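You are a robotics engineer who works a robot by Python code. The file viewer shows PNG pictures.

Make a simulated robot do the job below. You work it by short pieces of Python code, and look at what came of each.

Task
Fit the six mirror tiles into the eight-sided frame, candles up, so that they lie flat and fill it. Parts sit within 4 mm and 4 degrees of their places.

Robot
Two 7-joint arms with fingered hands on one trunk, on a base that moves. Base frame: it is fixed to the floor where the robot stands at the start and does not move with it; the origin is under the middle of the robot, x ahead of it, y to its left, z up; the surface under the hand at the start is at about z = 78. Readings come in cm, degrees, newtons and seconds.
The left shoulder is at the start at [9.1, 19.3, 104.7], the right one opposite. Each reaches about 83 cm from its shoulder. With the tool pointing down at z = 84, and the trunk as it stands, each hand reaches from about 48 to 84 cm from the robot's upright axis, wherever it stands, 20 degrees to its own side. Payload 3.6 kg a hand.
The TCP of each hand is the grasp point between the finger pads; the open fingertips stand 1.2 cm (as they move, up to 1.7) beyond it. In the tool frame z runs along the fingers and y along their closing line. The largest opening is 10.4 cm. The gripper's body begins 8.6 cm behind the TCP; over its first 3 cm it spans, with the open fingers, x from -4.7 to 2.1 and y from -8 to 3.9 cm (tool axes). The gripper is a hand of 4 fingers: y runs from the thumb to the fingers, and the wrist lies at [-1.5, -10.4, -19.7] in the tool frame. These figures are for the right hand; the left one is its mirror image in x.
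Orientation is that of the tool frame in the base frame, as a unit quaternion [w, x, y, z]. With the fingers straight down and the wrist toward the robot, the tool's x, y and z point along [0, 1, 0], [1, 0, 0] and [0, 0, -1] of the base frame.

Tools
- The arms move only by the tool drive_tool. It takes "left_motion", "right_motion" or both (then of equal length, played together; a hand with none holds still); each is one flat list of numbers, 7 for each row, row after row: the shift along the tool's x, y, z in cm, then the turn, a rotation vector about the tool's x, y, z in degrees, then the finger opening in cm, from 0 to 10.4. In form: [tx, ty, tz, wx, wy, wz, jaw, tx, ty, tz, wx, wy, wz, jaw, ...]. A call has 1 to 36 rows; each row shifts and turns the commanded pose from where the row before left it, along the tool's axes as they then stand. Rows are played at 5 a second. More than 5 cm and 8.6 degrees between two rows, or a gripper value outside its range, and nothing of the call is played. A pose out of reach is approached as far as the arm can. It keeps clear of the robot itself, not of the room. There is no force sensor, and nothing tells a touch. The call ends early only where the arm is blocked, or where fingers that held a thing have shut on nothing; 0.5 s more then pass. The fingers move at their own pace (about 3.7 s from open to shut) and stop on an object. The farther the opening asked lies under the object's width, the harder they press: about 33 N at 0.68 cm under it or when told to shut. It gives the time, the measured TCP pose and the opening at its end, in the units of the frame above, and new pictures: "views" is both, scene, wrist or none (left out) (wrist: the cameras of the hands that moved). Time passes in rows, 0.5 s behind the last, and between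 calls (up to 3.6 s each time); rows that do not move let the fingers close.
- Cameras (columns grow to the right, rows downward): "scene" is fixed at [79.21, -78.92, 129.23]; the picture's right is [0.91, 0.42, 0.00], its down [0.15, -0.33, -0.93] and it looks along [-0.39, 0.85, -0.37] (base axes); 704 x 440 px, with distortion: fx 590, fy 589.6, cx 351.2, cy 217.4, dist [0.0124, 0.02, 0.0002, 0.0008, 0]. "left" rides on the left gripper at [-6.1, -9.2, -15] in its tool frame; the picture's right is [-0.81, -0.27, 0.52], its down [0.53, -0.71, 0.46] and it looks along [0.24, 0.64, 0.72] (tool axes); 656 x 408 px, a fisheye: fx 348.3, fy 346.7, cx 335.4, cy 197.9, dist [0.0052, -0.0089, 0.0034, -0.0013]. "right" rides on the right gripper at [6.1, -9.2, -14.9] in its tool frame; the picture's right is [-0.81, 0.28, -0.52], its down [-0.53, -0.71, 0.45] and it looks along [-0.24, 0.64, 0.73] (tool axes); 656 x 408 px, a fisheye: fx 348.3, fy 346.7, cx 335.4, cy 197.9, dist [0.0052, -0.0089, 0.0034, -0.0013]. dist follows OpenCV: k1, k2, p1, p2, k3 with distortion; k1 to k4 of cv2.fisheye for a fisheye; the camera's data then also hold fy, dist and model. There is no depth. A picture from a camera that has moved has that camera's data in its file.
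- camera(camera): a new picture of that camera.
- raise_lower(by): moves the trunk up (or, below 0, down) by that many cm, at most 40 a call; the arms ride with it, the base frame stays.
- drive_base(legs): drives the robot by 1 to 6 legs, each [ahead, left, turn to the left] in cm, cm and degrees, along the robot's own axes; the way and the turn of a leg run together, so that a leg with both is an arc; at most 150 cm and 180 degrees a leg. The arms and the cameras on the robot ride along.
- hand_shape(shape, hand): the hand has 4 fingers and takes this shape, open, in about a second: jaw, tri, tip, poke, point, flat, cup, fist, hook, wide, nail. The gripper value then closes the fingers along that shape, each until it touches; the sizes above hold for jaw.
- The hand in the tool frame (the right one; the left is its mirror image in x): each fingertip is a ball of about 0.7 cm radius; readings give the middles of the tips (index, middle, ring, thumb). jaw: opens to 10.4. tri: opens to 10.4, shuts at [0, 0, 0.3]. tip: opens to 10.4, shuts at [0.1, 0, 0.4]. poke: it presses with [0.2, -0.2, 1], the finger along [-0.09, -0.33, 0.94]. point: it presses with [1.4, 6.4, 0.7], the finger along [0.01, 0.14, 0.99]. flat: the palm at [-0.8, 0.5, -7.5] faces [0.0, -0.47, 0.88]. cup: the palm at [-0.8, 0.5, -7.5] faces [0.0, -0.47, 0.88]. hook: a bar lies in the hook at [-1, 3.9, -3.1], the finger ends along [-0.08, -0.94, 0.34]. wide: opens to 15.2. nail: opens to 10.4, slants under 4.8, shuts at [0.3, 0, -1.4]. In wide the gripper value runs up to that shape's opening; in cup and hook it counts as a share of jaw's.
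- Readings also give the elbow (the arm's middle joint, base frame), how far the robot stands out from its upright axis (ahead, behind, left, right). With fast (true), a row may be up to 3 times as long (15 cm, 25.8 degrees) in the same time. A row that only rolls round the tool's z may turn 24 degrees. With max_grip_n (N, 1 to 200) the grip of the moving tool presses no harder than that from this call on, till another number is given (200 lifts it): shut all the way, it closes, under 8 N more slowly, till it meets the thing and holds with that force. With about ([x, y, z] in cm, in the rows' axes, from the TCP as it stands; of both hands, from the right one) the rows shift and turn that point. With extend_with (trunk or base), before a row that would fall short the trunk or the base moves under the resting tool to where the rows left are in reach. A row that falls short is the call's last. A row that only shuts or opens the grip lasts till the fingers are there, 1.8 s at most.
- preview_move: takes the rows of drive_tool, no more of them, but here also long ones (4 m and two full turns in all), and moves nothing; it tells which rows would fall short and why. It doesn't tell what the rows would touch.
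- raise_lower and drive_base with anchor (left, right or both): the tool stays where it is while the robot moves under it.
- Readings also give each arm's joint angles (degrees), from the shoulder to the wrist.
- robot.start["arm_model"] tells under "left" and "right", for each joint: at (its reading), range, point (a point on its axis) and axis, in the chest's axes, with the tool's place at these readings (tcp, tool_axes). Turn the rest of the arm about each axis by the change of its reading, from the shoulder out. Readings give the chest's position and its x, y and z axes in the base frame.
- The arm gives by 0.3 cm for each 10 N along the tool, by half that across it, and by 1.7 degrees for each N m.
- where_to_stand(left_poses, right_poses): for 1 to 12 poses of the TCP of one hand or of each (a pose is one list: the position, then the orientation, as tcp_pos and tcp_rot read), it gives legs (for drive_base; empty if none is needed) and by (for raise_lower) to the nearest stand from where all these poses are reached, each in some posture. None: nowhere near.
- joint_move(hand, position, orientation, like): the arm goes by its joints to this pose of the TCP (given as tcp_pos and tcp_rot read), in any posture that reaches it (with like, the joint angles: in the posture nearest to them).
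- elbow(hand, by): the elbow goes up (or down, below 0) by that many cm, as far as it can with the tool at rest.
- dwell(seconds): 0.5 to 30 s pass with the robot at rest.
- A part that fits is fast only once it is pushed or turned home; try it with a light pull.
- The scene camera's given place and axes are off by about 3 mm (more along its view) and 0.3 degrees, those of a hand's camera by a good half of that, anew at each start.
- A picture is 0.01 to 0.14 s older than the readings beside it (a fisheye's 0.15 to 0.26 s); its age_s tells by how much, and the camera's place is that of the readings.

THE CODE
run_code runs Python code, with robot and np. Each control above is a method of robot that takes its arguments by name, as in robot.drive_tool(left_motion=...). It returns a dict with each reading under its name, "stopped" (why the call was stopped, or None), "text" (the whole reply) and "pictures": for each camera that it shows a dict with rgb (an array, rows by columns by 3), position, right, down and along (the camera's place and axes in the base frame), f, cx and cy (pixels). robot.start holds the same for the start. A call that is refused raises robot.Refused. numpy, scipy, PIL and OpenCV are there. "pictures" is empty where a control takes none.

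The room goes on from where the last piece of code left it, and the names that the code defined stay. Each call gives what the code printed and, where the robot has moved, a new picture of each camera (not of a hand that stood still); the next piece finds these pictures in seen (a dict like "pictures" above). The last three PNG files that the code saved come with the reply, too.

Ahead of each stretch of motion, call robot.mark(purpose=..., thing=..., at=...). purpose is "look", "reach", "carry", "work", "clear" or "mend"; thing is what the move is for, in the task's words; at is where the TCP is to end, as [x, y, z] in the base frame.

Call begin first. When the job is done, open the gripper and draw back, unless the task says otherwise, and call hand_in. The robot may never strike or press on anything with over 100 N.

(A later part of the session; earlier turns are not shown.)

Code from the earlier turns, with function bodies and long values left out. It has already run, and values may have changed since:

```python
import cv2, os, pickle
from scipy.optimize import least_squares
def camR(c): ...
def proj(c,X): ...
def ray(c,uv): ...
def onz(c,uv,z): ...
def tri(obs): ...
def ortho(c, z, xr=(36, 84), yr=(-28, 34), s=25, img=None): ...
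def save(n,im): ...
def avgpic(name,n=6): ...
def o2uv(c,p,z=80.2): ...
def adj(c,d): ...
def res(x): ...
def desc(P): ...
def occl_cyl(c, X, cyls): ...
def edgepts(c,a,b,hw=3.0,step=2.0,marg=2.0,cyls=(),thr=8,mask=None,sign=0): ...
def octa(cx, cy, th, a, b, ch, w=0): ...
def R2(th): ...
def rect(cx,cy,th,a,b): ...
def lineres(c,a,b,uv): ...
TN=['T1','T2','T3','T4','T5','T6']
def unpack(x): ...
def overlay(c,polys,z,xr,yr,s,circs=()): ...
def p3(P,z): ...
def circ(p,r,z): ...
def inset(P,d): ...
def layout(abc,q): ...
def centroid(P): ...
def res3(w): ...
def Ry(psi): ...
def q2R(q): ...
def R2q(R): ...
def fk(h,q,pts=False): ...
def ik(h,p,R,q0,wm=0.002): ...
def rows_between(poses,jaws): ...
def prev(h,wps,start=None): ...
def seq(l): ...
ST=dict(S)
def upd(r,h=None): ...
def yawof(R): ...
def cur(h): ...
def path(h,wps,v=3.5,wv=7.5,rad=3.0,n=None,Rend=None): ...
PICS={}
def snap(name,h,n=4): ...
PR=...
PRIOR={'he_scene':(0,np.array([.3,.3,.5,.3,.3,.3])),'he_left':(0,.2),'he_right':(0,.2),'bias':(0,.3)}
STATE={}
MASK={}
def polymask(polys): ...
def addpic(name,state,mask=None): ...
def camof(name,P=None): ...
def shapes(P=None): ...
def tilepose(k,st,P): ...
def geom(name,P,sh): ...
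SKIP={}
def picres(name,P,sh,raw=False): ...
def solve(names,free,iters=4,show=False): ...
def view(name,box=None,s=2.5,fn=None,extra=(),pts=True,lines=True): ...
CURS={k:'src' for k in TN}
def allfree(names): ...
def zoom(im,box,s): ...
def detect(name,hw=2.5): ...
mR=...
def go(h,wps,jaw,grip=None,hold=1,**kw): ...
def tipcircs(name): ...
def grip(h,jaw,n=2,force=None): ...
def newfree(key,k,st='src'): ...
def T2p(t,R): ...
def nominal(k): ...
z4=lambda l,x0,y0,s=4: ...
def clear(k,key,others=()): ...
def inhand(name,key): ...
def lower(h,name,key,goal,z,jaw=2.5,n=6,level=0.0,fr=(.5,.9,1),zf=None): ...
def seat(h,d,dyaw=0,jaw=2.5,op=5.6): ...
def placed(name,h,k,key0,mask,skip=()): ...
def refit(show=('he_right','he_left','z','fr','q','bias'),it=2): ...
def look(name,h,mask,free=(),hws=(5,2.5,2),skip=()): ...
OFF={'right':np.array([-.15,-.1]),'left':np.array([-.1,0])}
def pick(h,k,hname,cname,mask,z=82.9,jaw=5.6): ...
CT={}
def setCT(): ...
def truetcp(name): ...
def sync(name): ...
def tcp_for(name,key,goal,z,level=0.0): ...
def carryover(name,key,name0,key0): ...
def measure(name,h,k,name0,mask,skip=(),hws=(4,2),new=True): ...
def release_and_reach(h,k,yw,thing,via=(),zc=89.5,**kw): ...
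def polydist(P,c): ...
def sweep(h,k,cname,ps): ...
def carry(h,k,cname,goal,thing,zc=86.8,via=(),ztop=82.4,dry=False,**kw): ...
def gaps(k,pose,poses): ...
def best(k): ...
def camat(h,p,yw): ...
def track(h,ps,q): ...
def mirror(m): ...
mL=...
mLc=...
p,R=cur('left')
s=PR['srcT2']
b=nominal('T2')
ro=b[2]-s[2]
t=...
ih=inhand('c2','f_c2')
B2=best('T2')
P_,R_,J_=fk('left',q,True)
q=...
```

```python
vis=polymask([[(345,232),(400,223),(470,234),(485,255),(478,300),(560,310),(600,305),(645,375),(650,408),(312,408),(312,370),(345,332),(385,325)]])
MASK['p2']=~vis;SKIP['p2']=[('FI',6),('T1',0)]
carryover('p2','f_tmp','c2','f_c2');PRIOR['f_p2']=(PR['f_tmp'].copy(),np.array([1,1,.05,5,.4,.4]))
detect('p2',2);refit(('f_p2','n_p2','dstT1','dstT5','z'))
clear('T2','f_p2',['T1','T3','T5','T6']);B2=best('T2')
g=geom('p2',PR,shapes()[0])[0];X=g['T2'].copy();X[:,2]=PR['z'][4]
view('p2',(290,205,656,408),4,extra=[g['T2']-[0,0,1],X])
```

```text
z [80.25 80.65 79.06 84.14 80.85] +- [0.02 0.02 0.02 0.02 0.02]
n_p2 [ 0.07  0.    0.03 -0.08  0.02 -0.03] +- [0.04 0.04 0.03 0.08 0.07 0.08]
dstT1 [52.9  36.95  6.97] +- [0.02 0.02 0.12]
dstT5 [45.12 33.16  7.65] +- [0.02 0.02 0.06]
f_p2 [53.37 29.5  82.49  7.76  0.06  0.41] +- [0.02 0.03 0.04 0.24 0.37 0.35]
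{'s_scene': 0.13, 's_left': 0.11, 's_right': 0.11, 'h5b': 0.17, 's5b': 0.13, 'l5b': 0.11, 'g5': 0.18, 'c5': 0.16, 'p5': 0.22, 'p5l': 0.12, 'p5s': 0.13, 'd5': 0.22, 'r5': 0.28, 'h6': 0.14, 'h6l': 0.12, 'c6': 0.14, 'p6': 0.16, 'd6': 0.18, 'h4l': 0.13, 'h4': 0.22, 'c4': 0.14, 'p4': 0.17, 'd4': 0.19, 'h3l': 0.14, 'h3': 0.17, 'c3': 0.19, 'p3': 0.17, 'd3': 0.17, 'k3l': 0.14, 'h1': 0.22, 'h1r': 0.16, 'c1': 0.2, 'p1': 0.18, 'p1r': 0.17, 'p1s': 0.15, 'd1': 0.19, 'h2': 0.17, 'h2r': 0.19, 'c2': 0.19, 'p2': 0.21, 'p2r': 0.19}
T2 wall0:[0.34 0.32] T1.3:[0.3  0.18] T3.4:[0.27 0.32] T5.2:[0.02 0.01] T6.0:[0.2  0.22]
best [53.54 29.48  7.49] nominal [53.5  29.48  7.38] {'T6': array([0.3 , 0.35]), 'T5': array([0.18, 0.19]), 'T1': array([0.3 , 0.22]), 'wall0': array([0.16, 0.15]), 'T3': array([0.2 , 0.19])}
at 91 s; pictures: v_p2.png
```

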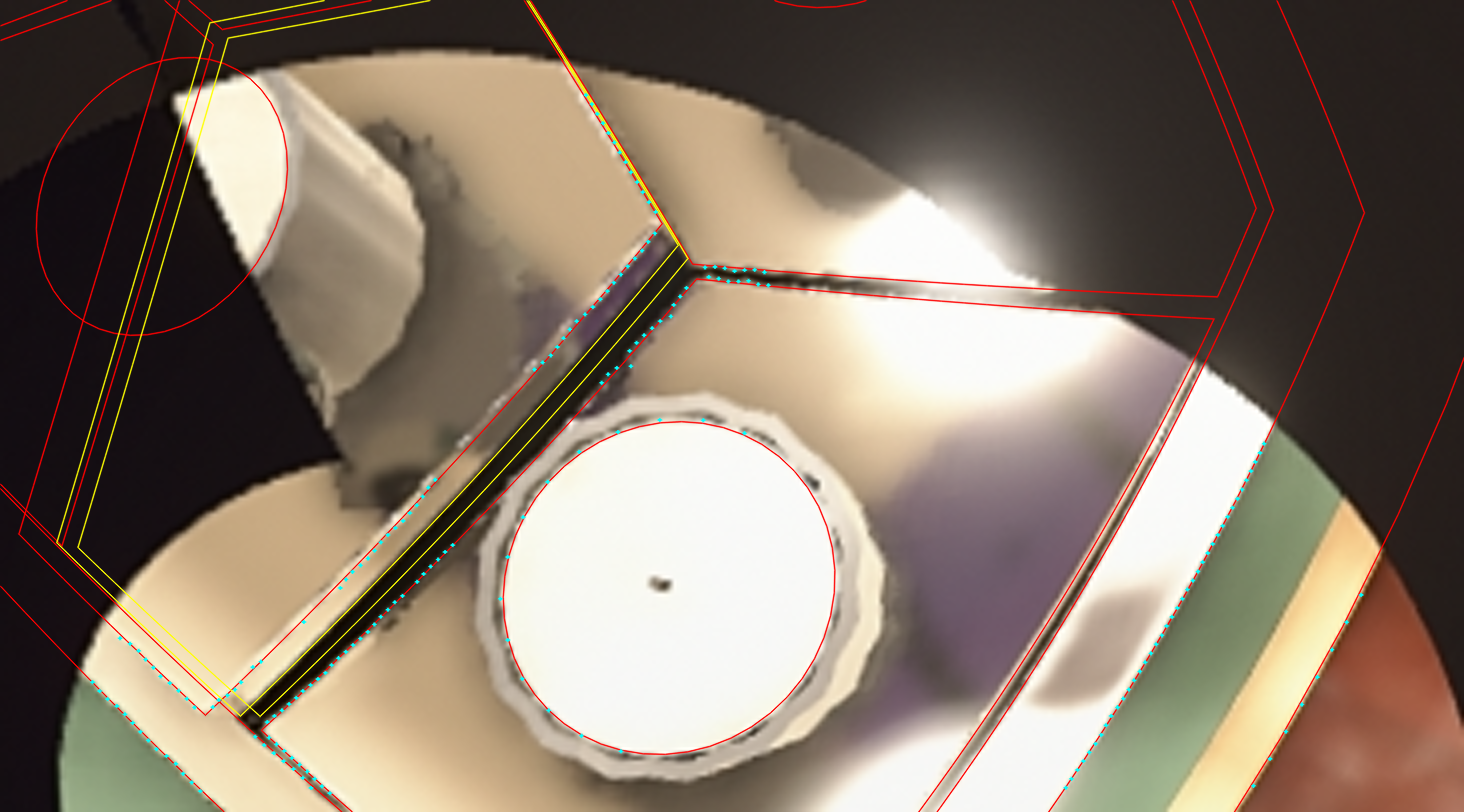

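```python
sync('p2')
lower('left','p2','f_p2',np.array([53.53,29.48,7.55]),80.83,n=8,fr=(.6,1))
measure('d2','left','T2','p2',~vis,skip=[('FI',6),('T1',0)]);view('d2',(290,205,656,408),4,pts=False,lines=False)
save('a.png',zoom(avgpic('scene')['rgb'],(370,195,520,295),9));save('b.png',zoom(avgpic('right')['rgb'],(0,0,260,230),5))
```

```text
delta [ 0.16 -0.02 -1.66] [-0.    0.   -0.21] to [53.57 29.26 83.38]
left [53.7, 29.26, 83.45] yaw -112.96 tilt [0.09 0.45] w 3.2 [[-0.83, 2.28, 0.39], [0.9, 2.22, 0.4], [2.48, -0.43, -6.51], [0.07, -2.71, 0.27]] [110.6, 50.7, -66.1, 66.1, 113.3, -102.0, -94.0] chest [7.47, 0.1, 105.87] t 92.5
left [53.69, 29.25, 83.44] yaw -112.96 tilt [0.05 0.22] w 3.2 [[-0.83, 2.28, 0.39], [0.9, 2.22, 0.4], [2.48, -0.43, -6.51], [0.07, -2.71, 0.27]] [110.6, 50.6, -66.1, 66.0, 113.3, -102.0, -94.0] chest [7.48, 0.1, 105.87] t 93.0
rigid [53.53 29.5  80.88  7.44  0.03  0.47]
n_d2 [ 0.11 -0.09 -0.08 -0.14  0.01  0.01] +- [0.02 0.02 0.02 0.08 0.06 0.09]
f_d2 [53.57 29.47 80.87  6.78 -0.    0.7 ] +- [0.01 0.01 0.03 0.23 0.36 0.34]
{'d2': 0.22}
in hand [ -0.18  -0.12  -2.55 120.4   -0.28  -0.41] -> [ -0.17  -0.06  -2.58 119.78  -0.52  -0.53] nominal [53.5  29.48  7.38]
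T2 wall0:[0.11 0.15] T1.3:[0.27 0.3 ] T3.4:[0.22 0.11] T5.2:[0.17 0.25] T6.0:[0.27 0.39]
at 93 s; pictures: scene, left, v_d2.png, a.png, b.png
```

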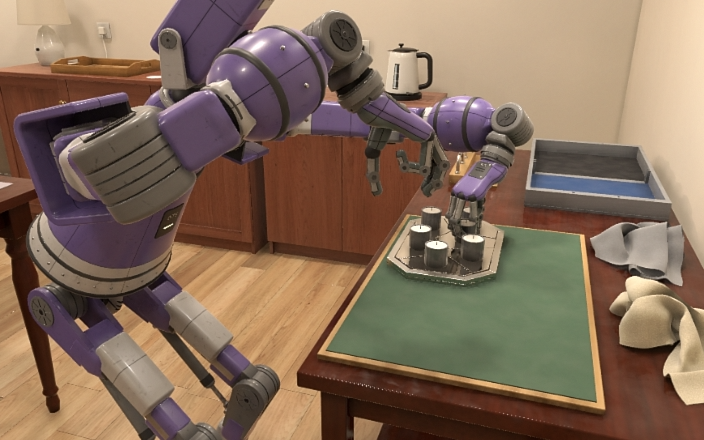

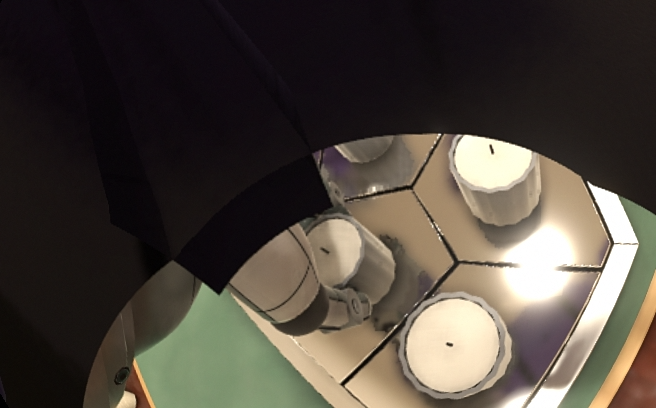

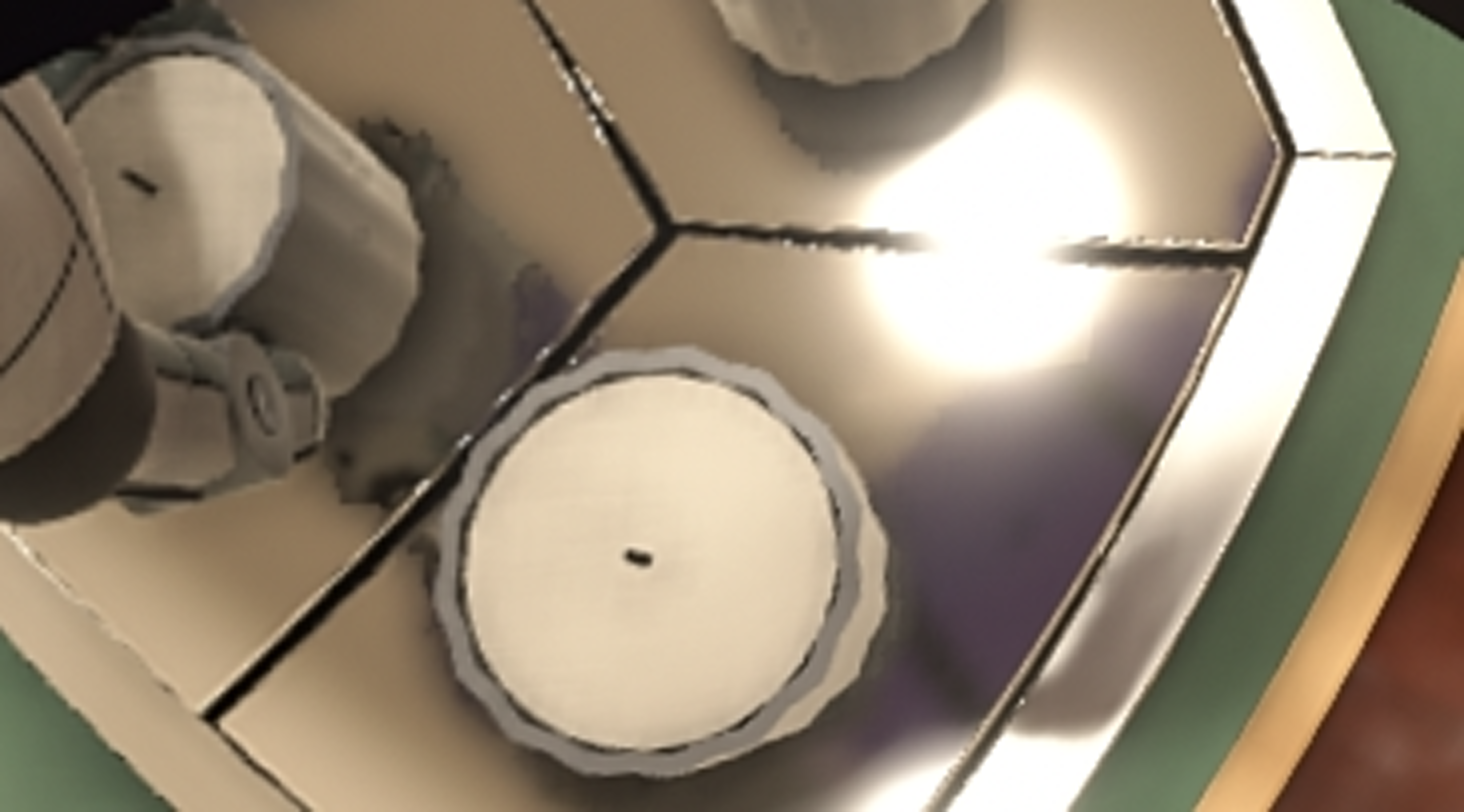

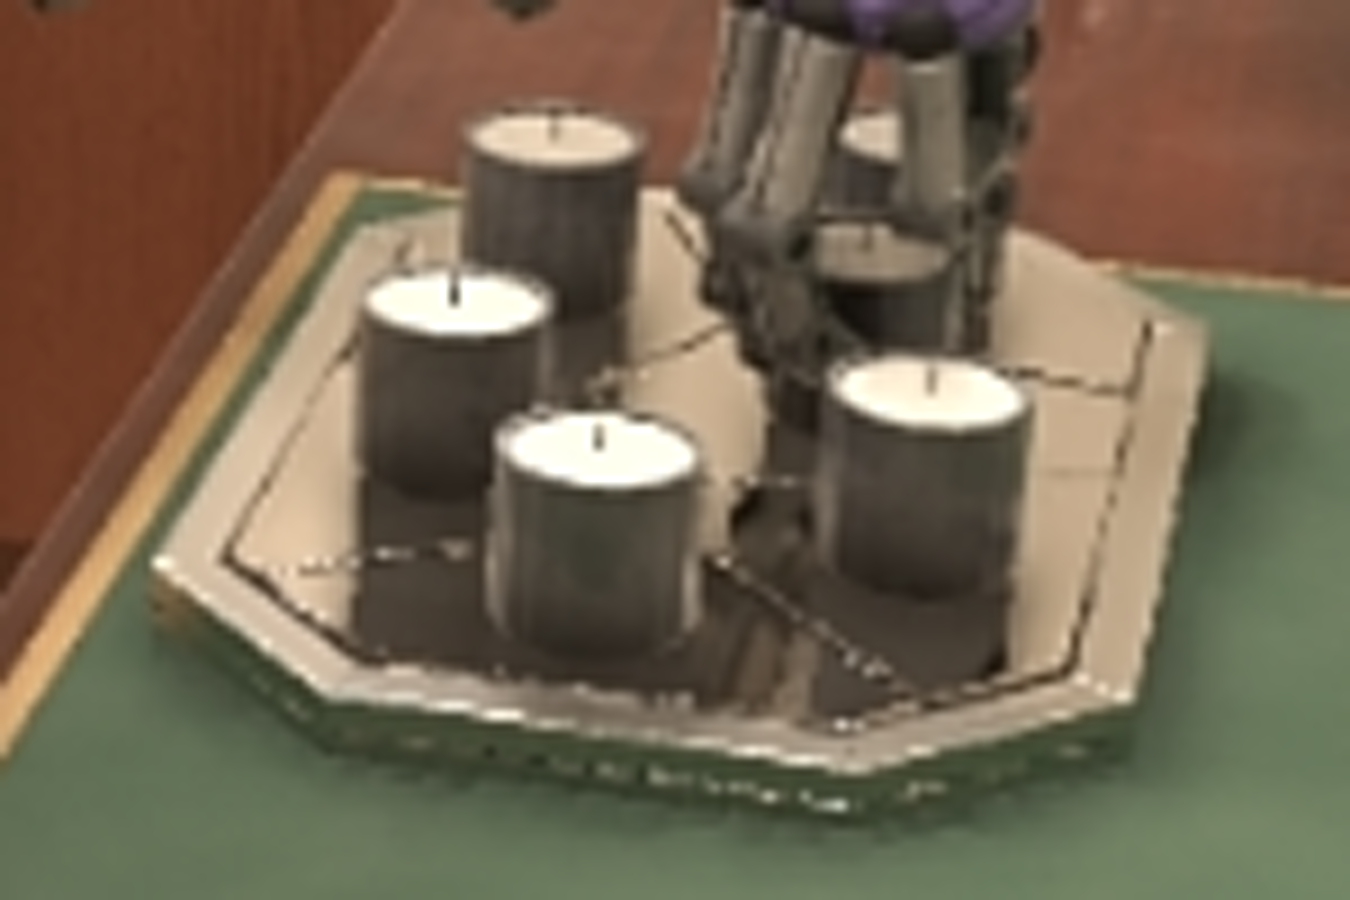

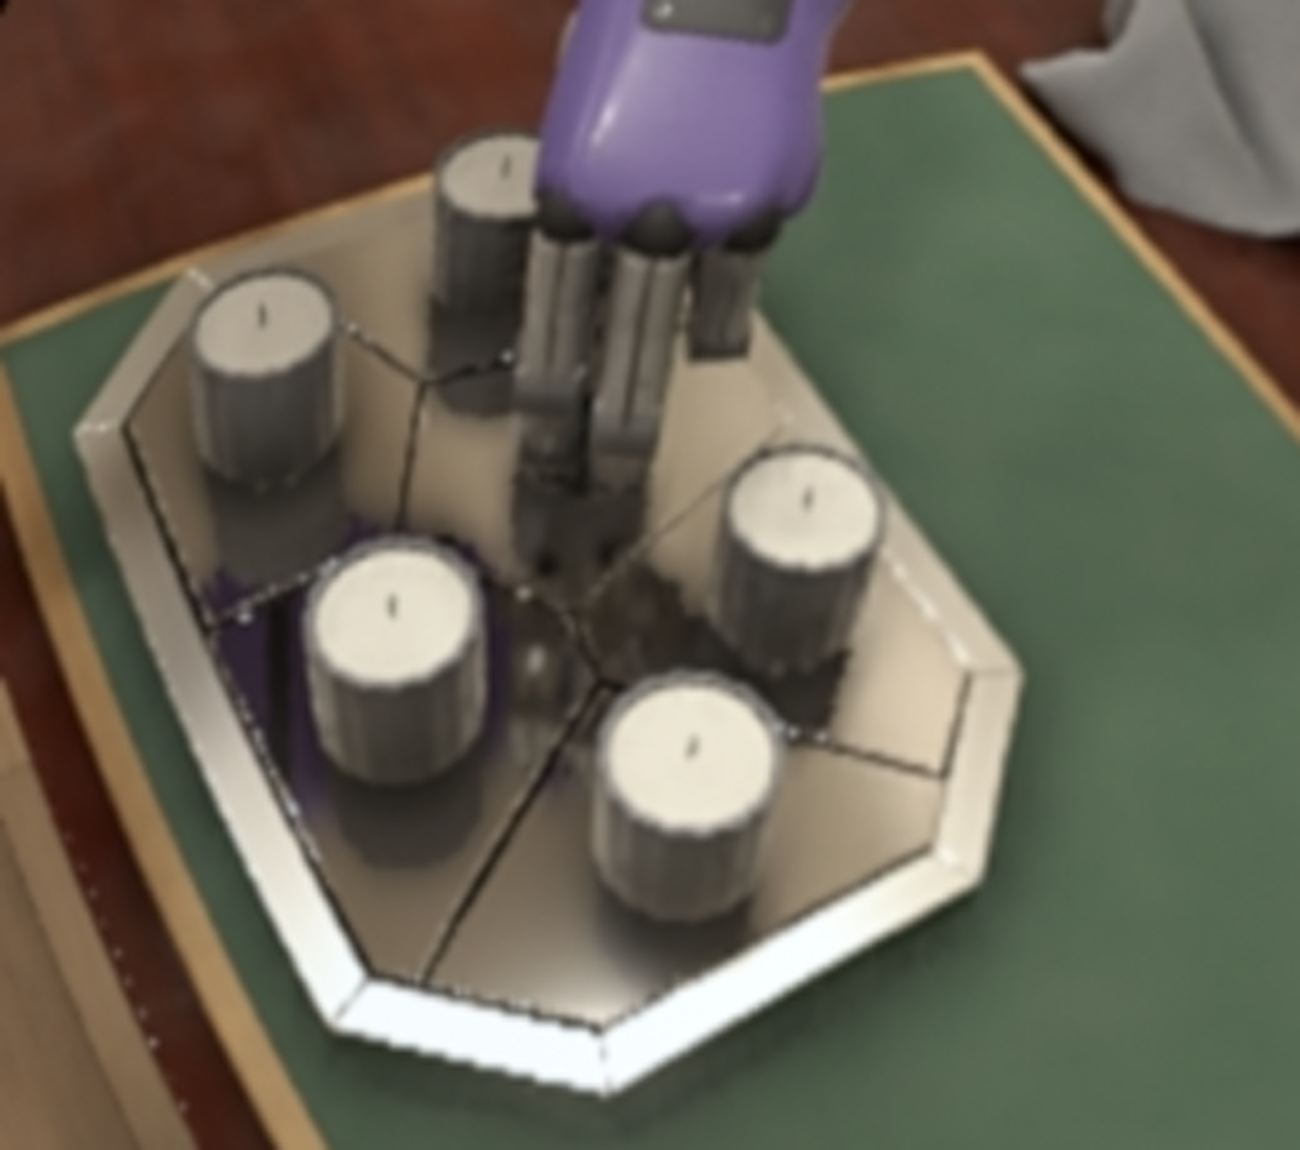

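```python
robot.mark(purpose='clear',thing='sixth mirror tile in the frame',at=[47,42,103])
grip('left',5.6,1);assert ST['left_width']>4.9
p,R=cur('left')
go('left',[(p[0],p[1],91.5,yawof(R)),(47,42,103,-35)],5.6,rad=2.5,hold=0)
upd(robot.dwell(seconds=1.0),'left')
CURS['T2']='dst';PR['dstT2']=PR['f_d2'][[0,1,3]].copy()
fin={}
for k in TN: newfree('f_e'+k,k,'dst');fin[k]='f_e'+k
look('eL','left',mL,free=['dstT2']);look('eR','right',mR,hws=(3,2));look('eS','scene',polymask([[(355,0),(505,0),(500,200),(355,200)]]),hws=(1.5,))
view('eL');view('eR',(0,0,260,230),5,pts=False,lines=False);view('eS',(370,195,520,295),9,pts=False,lines=False)
for n in ('eL','eR','eS'): STATE[n]=dict(fin)
solve(['eL','eR','eS'],['n_eL','n_eR']+list(fin.values()),4)
for k in TN:
    f=PR['f_e'+k];n=nominal(k);print(k,'off mm',(f[:2]-n[:2])*10,'deg %.1f'%(f[3]-n[2]),'top z %.2f'%f[2],'tilt',f[4:])
```

```text
left [53.69, 29.24, 83.46] yaw -113.07 tilt [0.09 0.45] w 5.62 [[-0.78, 3.48, 0.43], [0.93, 3.49, 0.42], [2.47, -0.66, -5.61], [0.02, -3.65, 0.22]] [110.6, 50.6, -66.2, 66.1, 113.2, -102.0, -93.9] chest [7.47, 0.09, 105.87] t 94.6
left [47.04, 42.15, 103.04] yaw -34.82 tilt [-0.1  -0.05] w 5.56 [[-0.78, 3.48, 0.43], [0.93, 3.49, 0.42], [2.47, -0.66, -5.61], [0.02, -3.65, 0.22]] [125.7, 82.7, -55.5, 90.8, 106.3, -90.8, -21.4] chest [7.59, -0.06, 105.84] t 98.1
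left [47.06, 42.13, 103.04] yaw -35.08 tilt [-0.15  0.05] w 5.56 [[-0.78, 3.48, 0.43], [0.93, 3.49, 0.42], [2.47, -0.66, -5.61], [0.02, -3.65, 0.22]] [125.7, 82.6, -55.5, 90.8, 106.3, -90.9, -21.5] chest [7.59, -0.06, 105.85] t 99.1
n_eL [-0.02  0.02  0.01 -0.   -0.01 -0.06] +- [0.03 0.03 0.02 0.04 0.04 0.03]
dstT2 [53.55 29.44  6.86] +- [0.01 0.01 0.25]
{'eL': 0.16}
n_eR [-0.02  0.1   0.02  0.11 -0.   -0.06] +- [0.03 0.03 0.02 0.04 0.04 0.03]
{'eR': 0.2}
n_eS [ 0.  0. -0.  0. -0. -0.] +- [0. 0. 0. 0. 0. 0.]
{'eS': 0.2}
T1 off mm [-0.19 -0.3 ] deg -0.3 top z 80.89 tilt [-0.69  2.22]
T2 off mm [ 0.76 -0.83] deg -0.2 top z 80.78 tilt [-0.09 -0.67]
T3 off mm [1.14 0.61] deg -0.0 top z 80.95 tilt [-0.33 -1.67]
T4 off mm [ 0.75 -0.13] deg 0.4 top z 80.83 tilt [-3.   -0.42]
T5 off mm [ 0.94 -0.41] deg 0.2 top z 80.78 tilt [-0.6   0.69]
T6 off mm [ 0.43 -0.86] deg 0.9 top z 80.83 tilt [-1.14  0.33]
at 99 s; pictures: scene, left, v_eL.png, v_eR.png, v_eS.png
```

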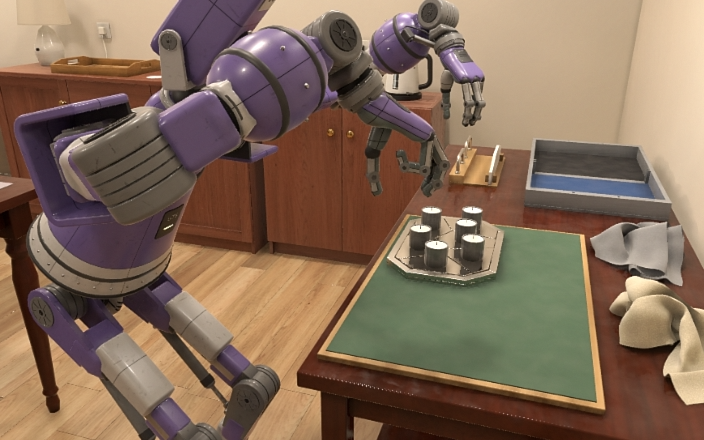

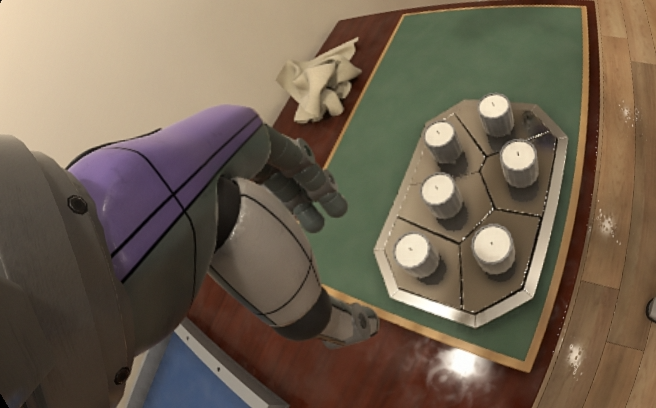

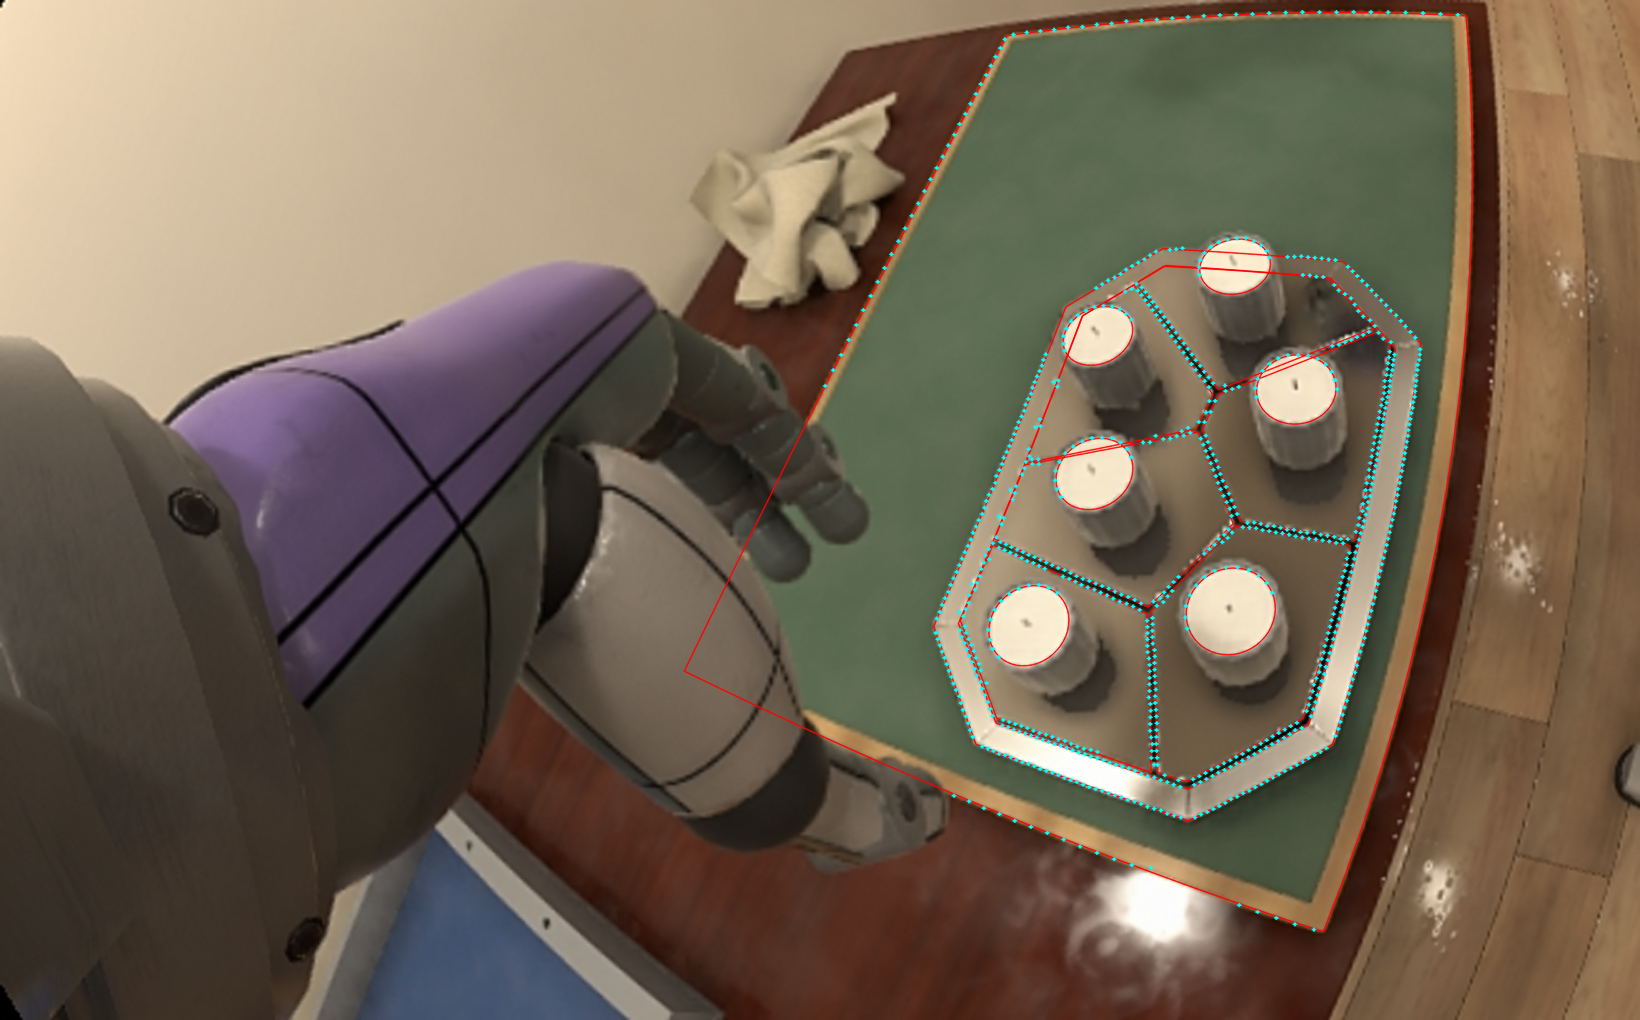

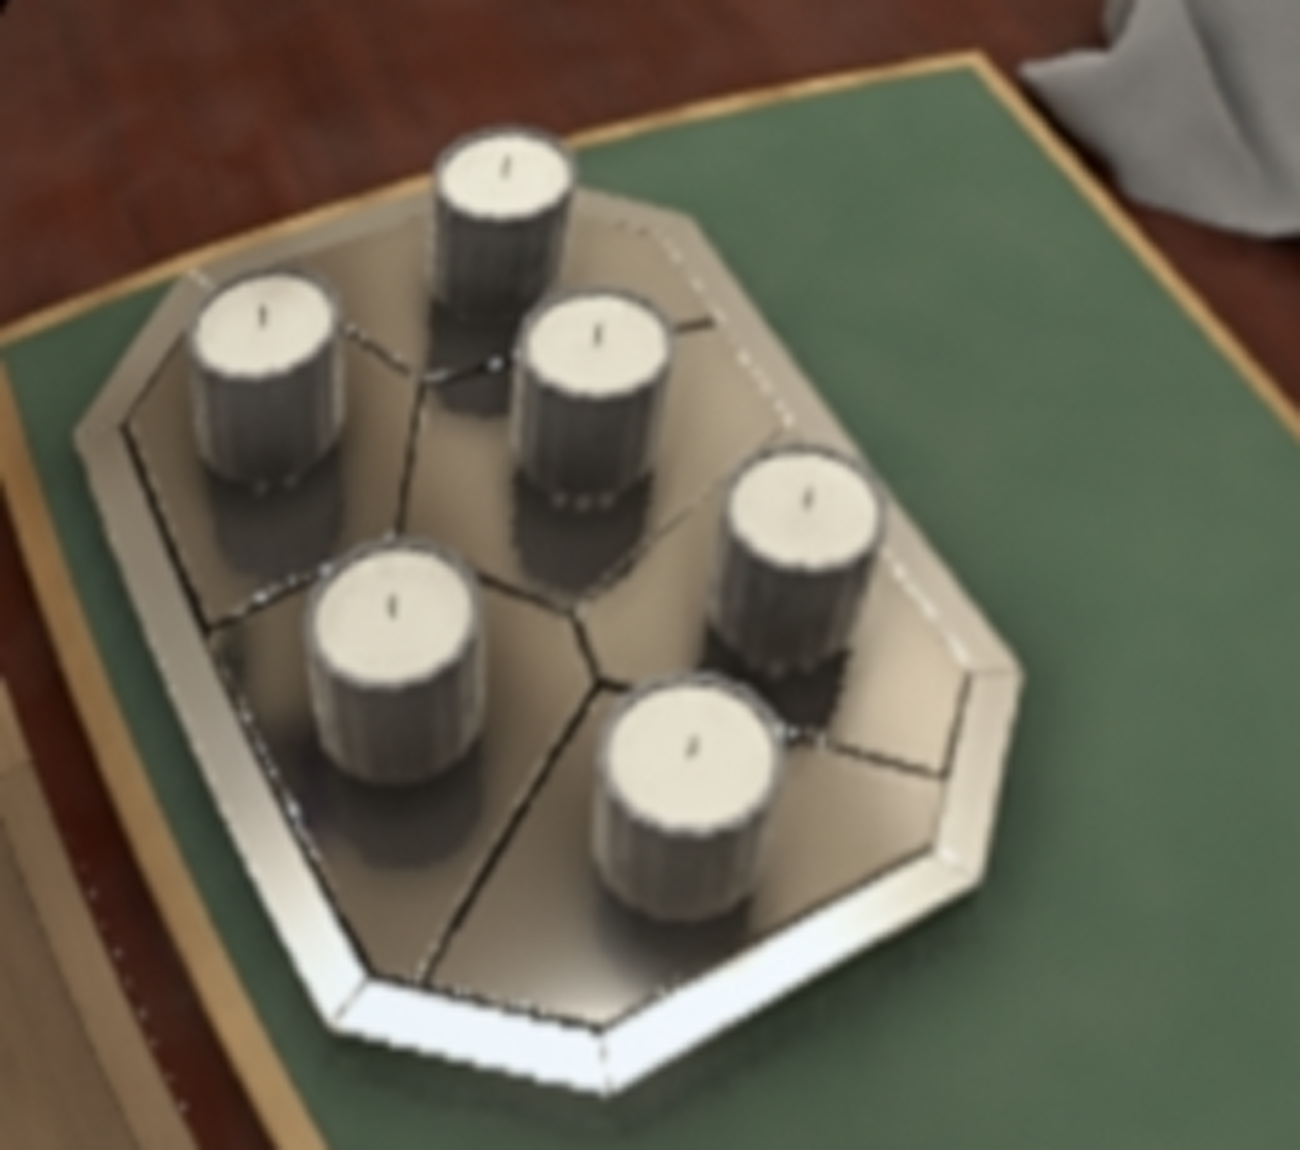

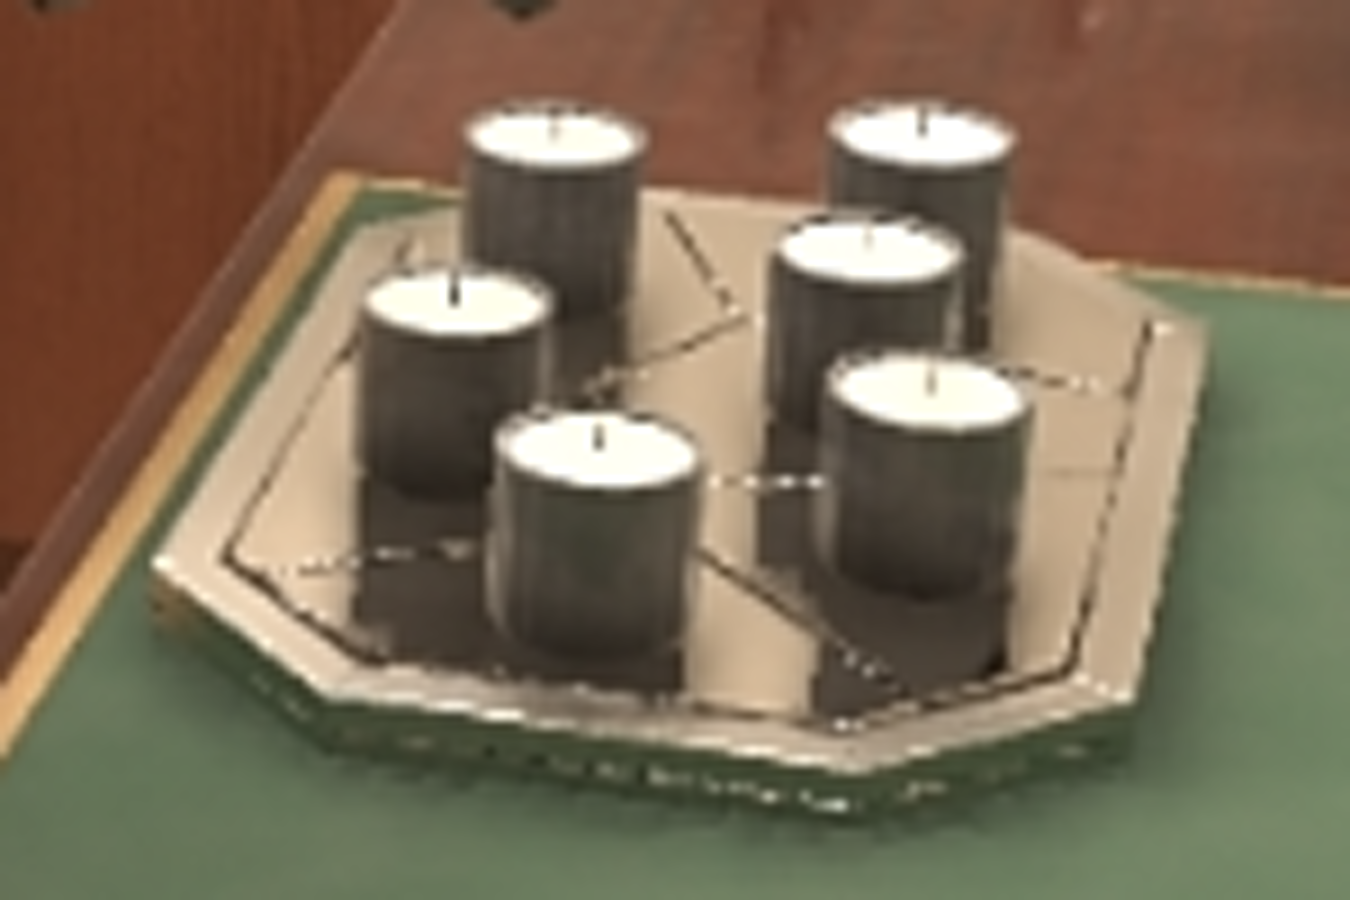

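Request:
hand_in()

```text
Handed in.
```

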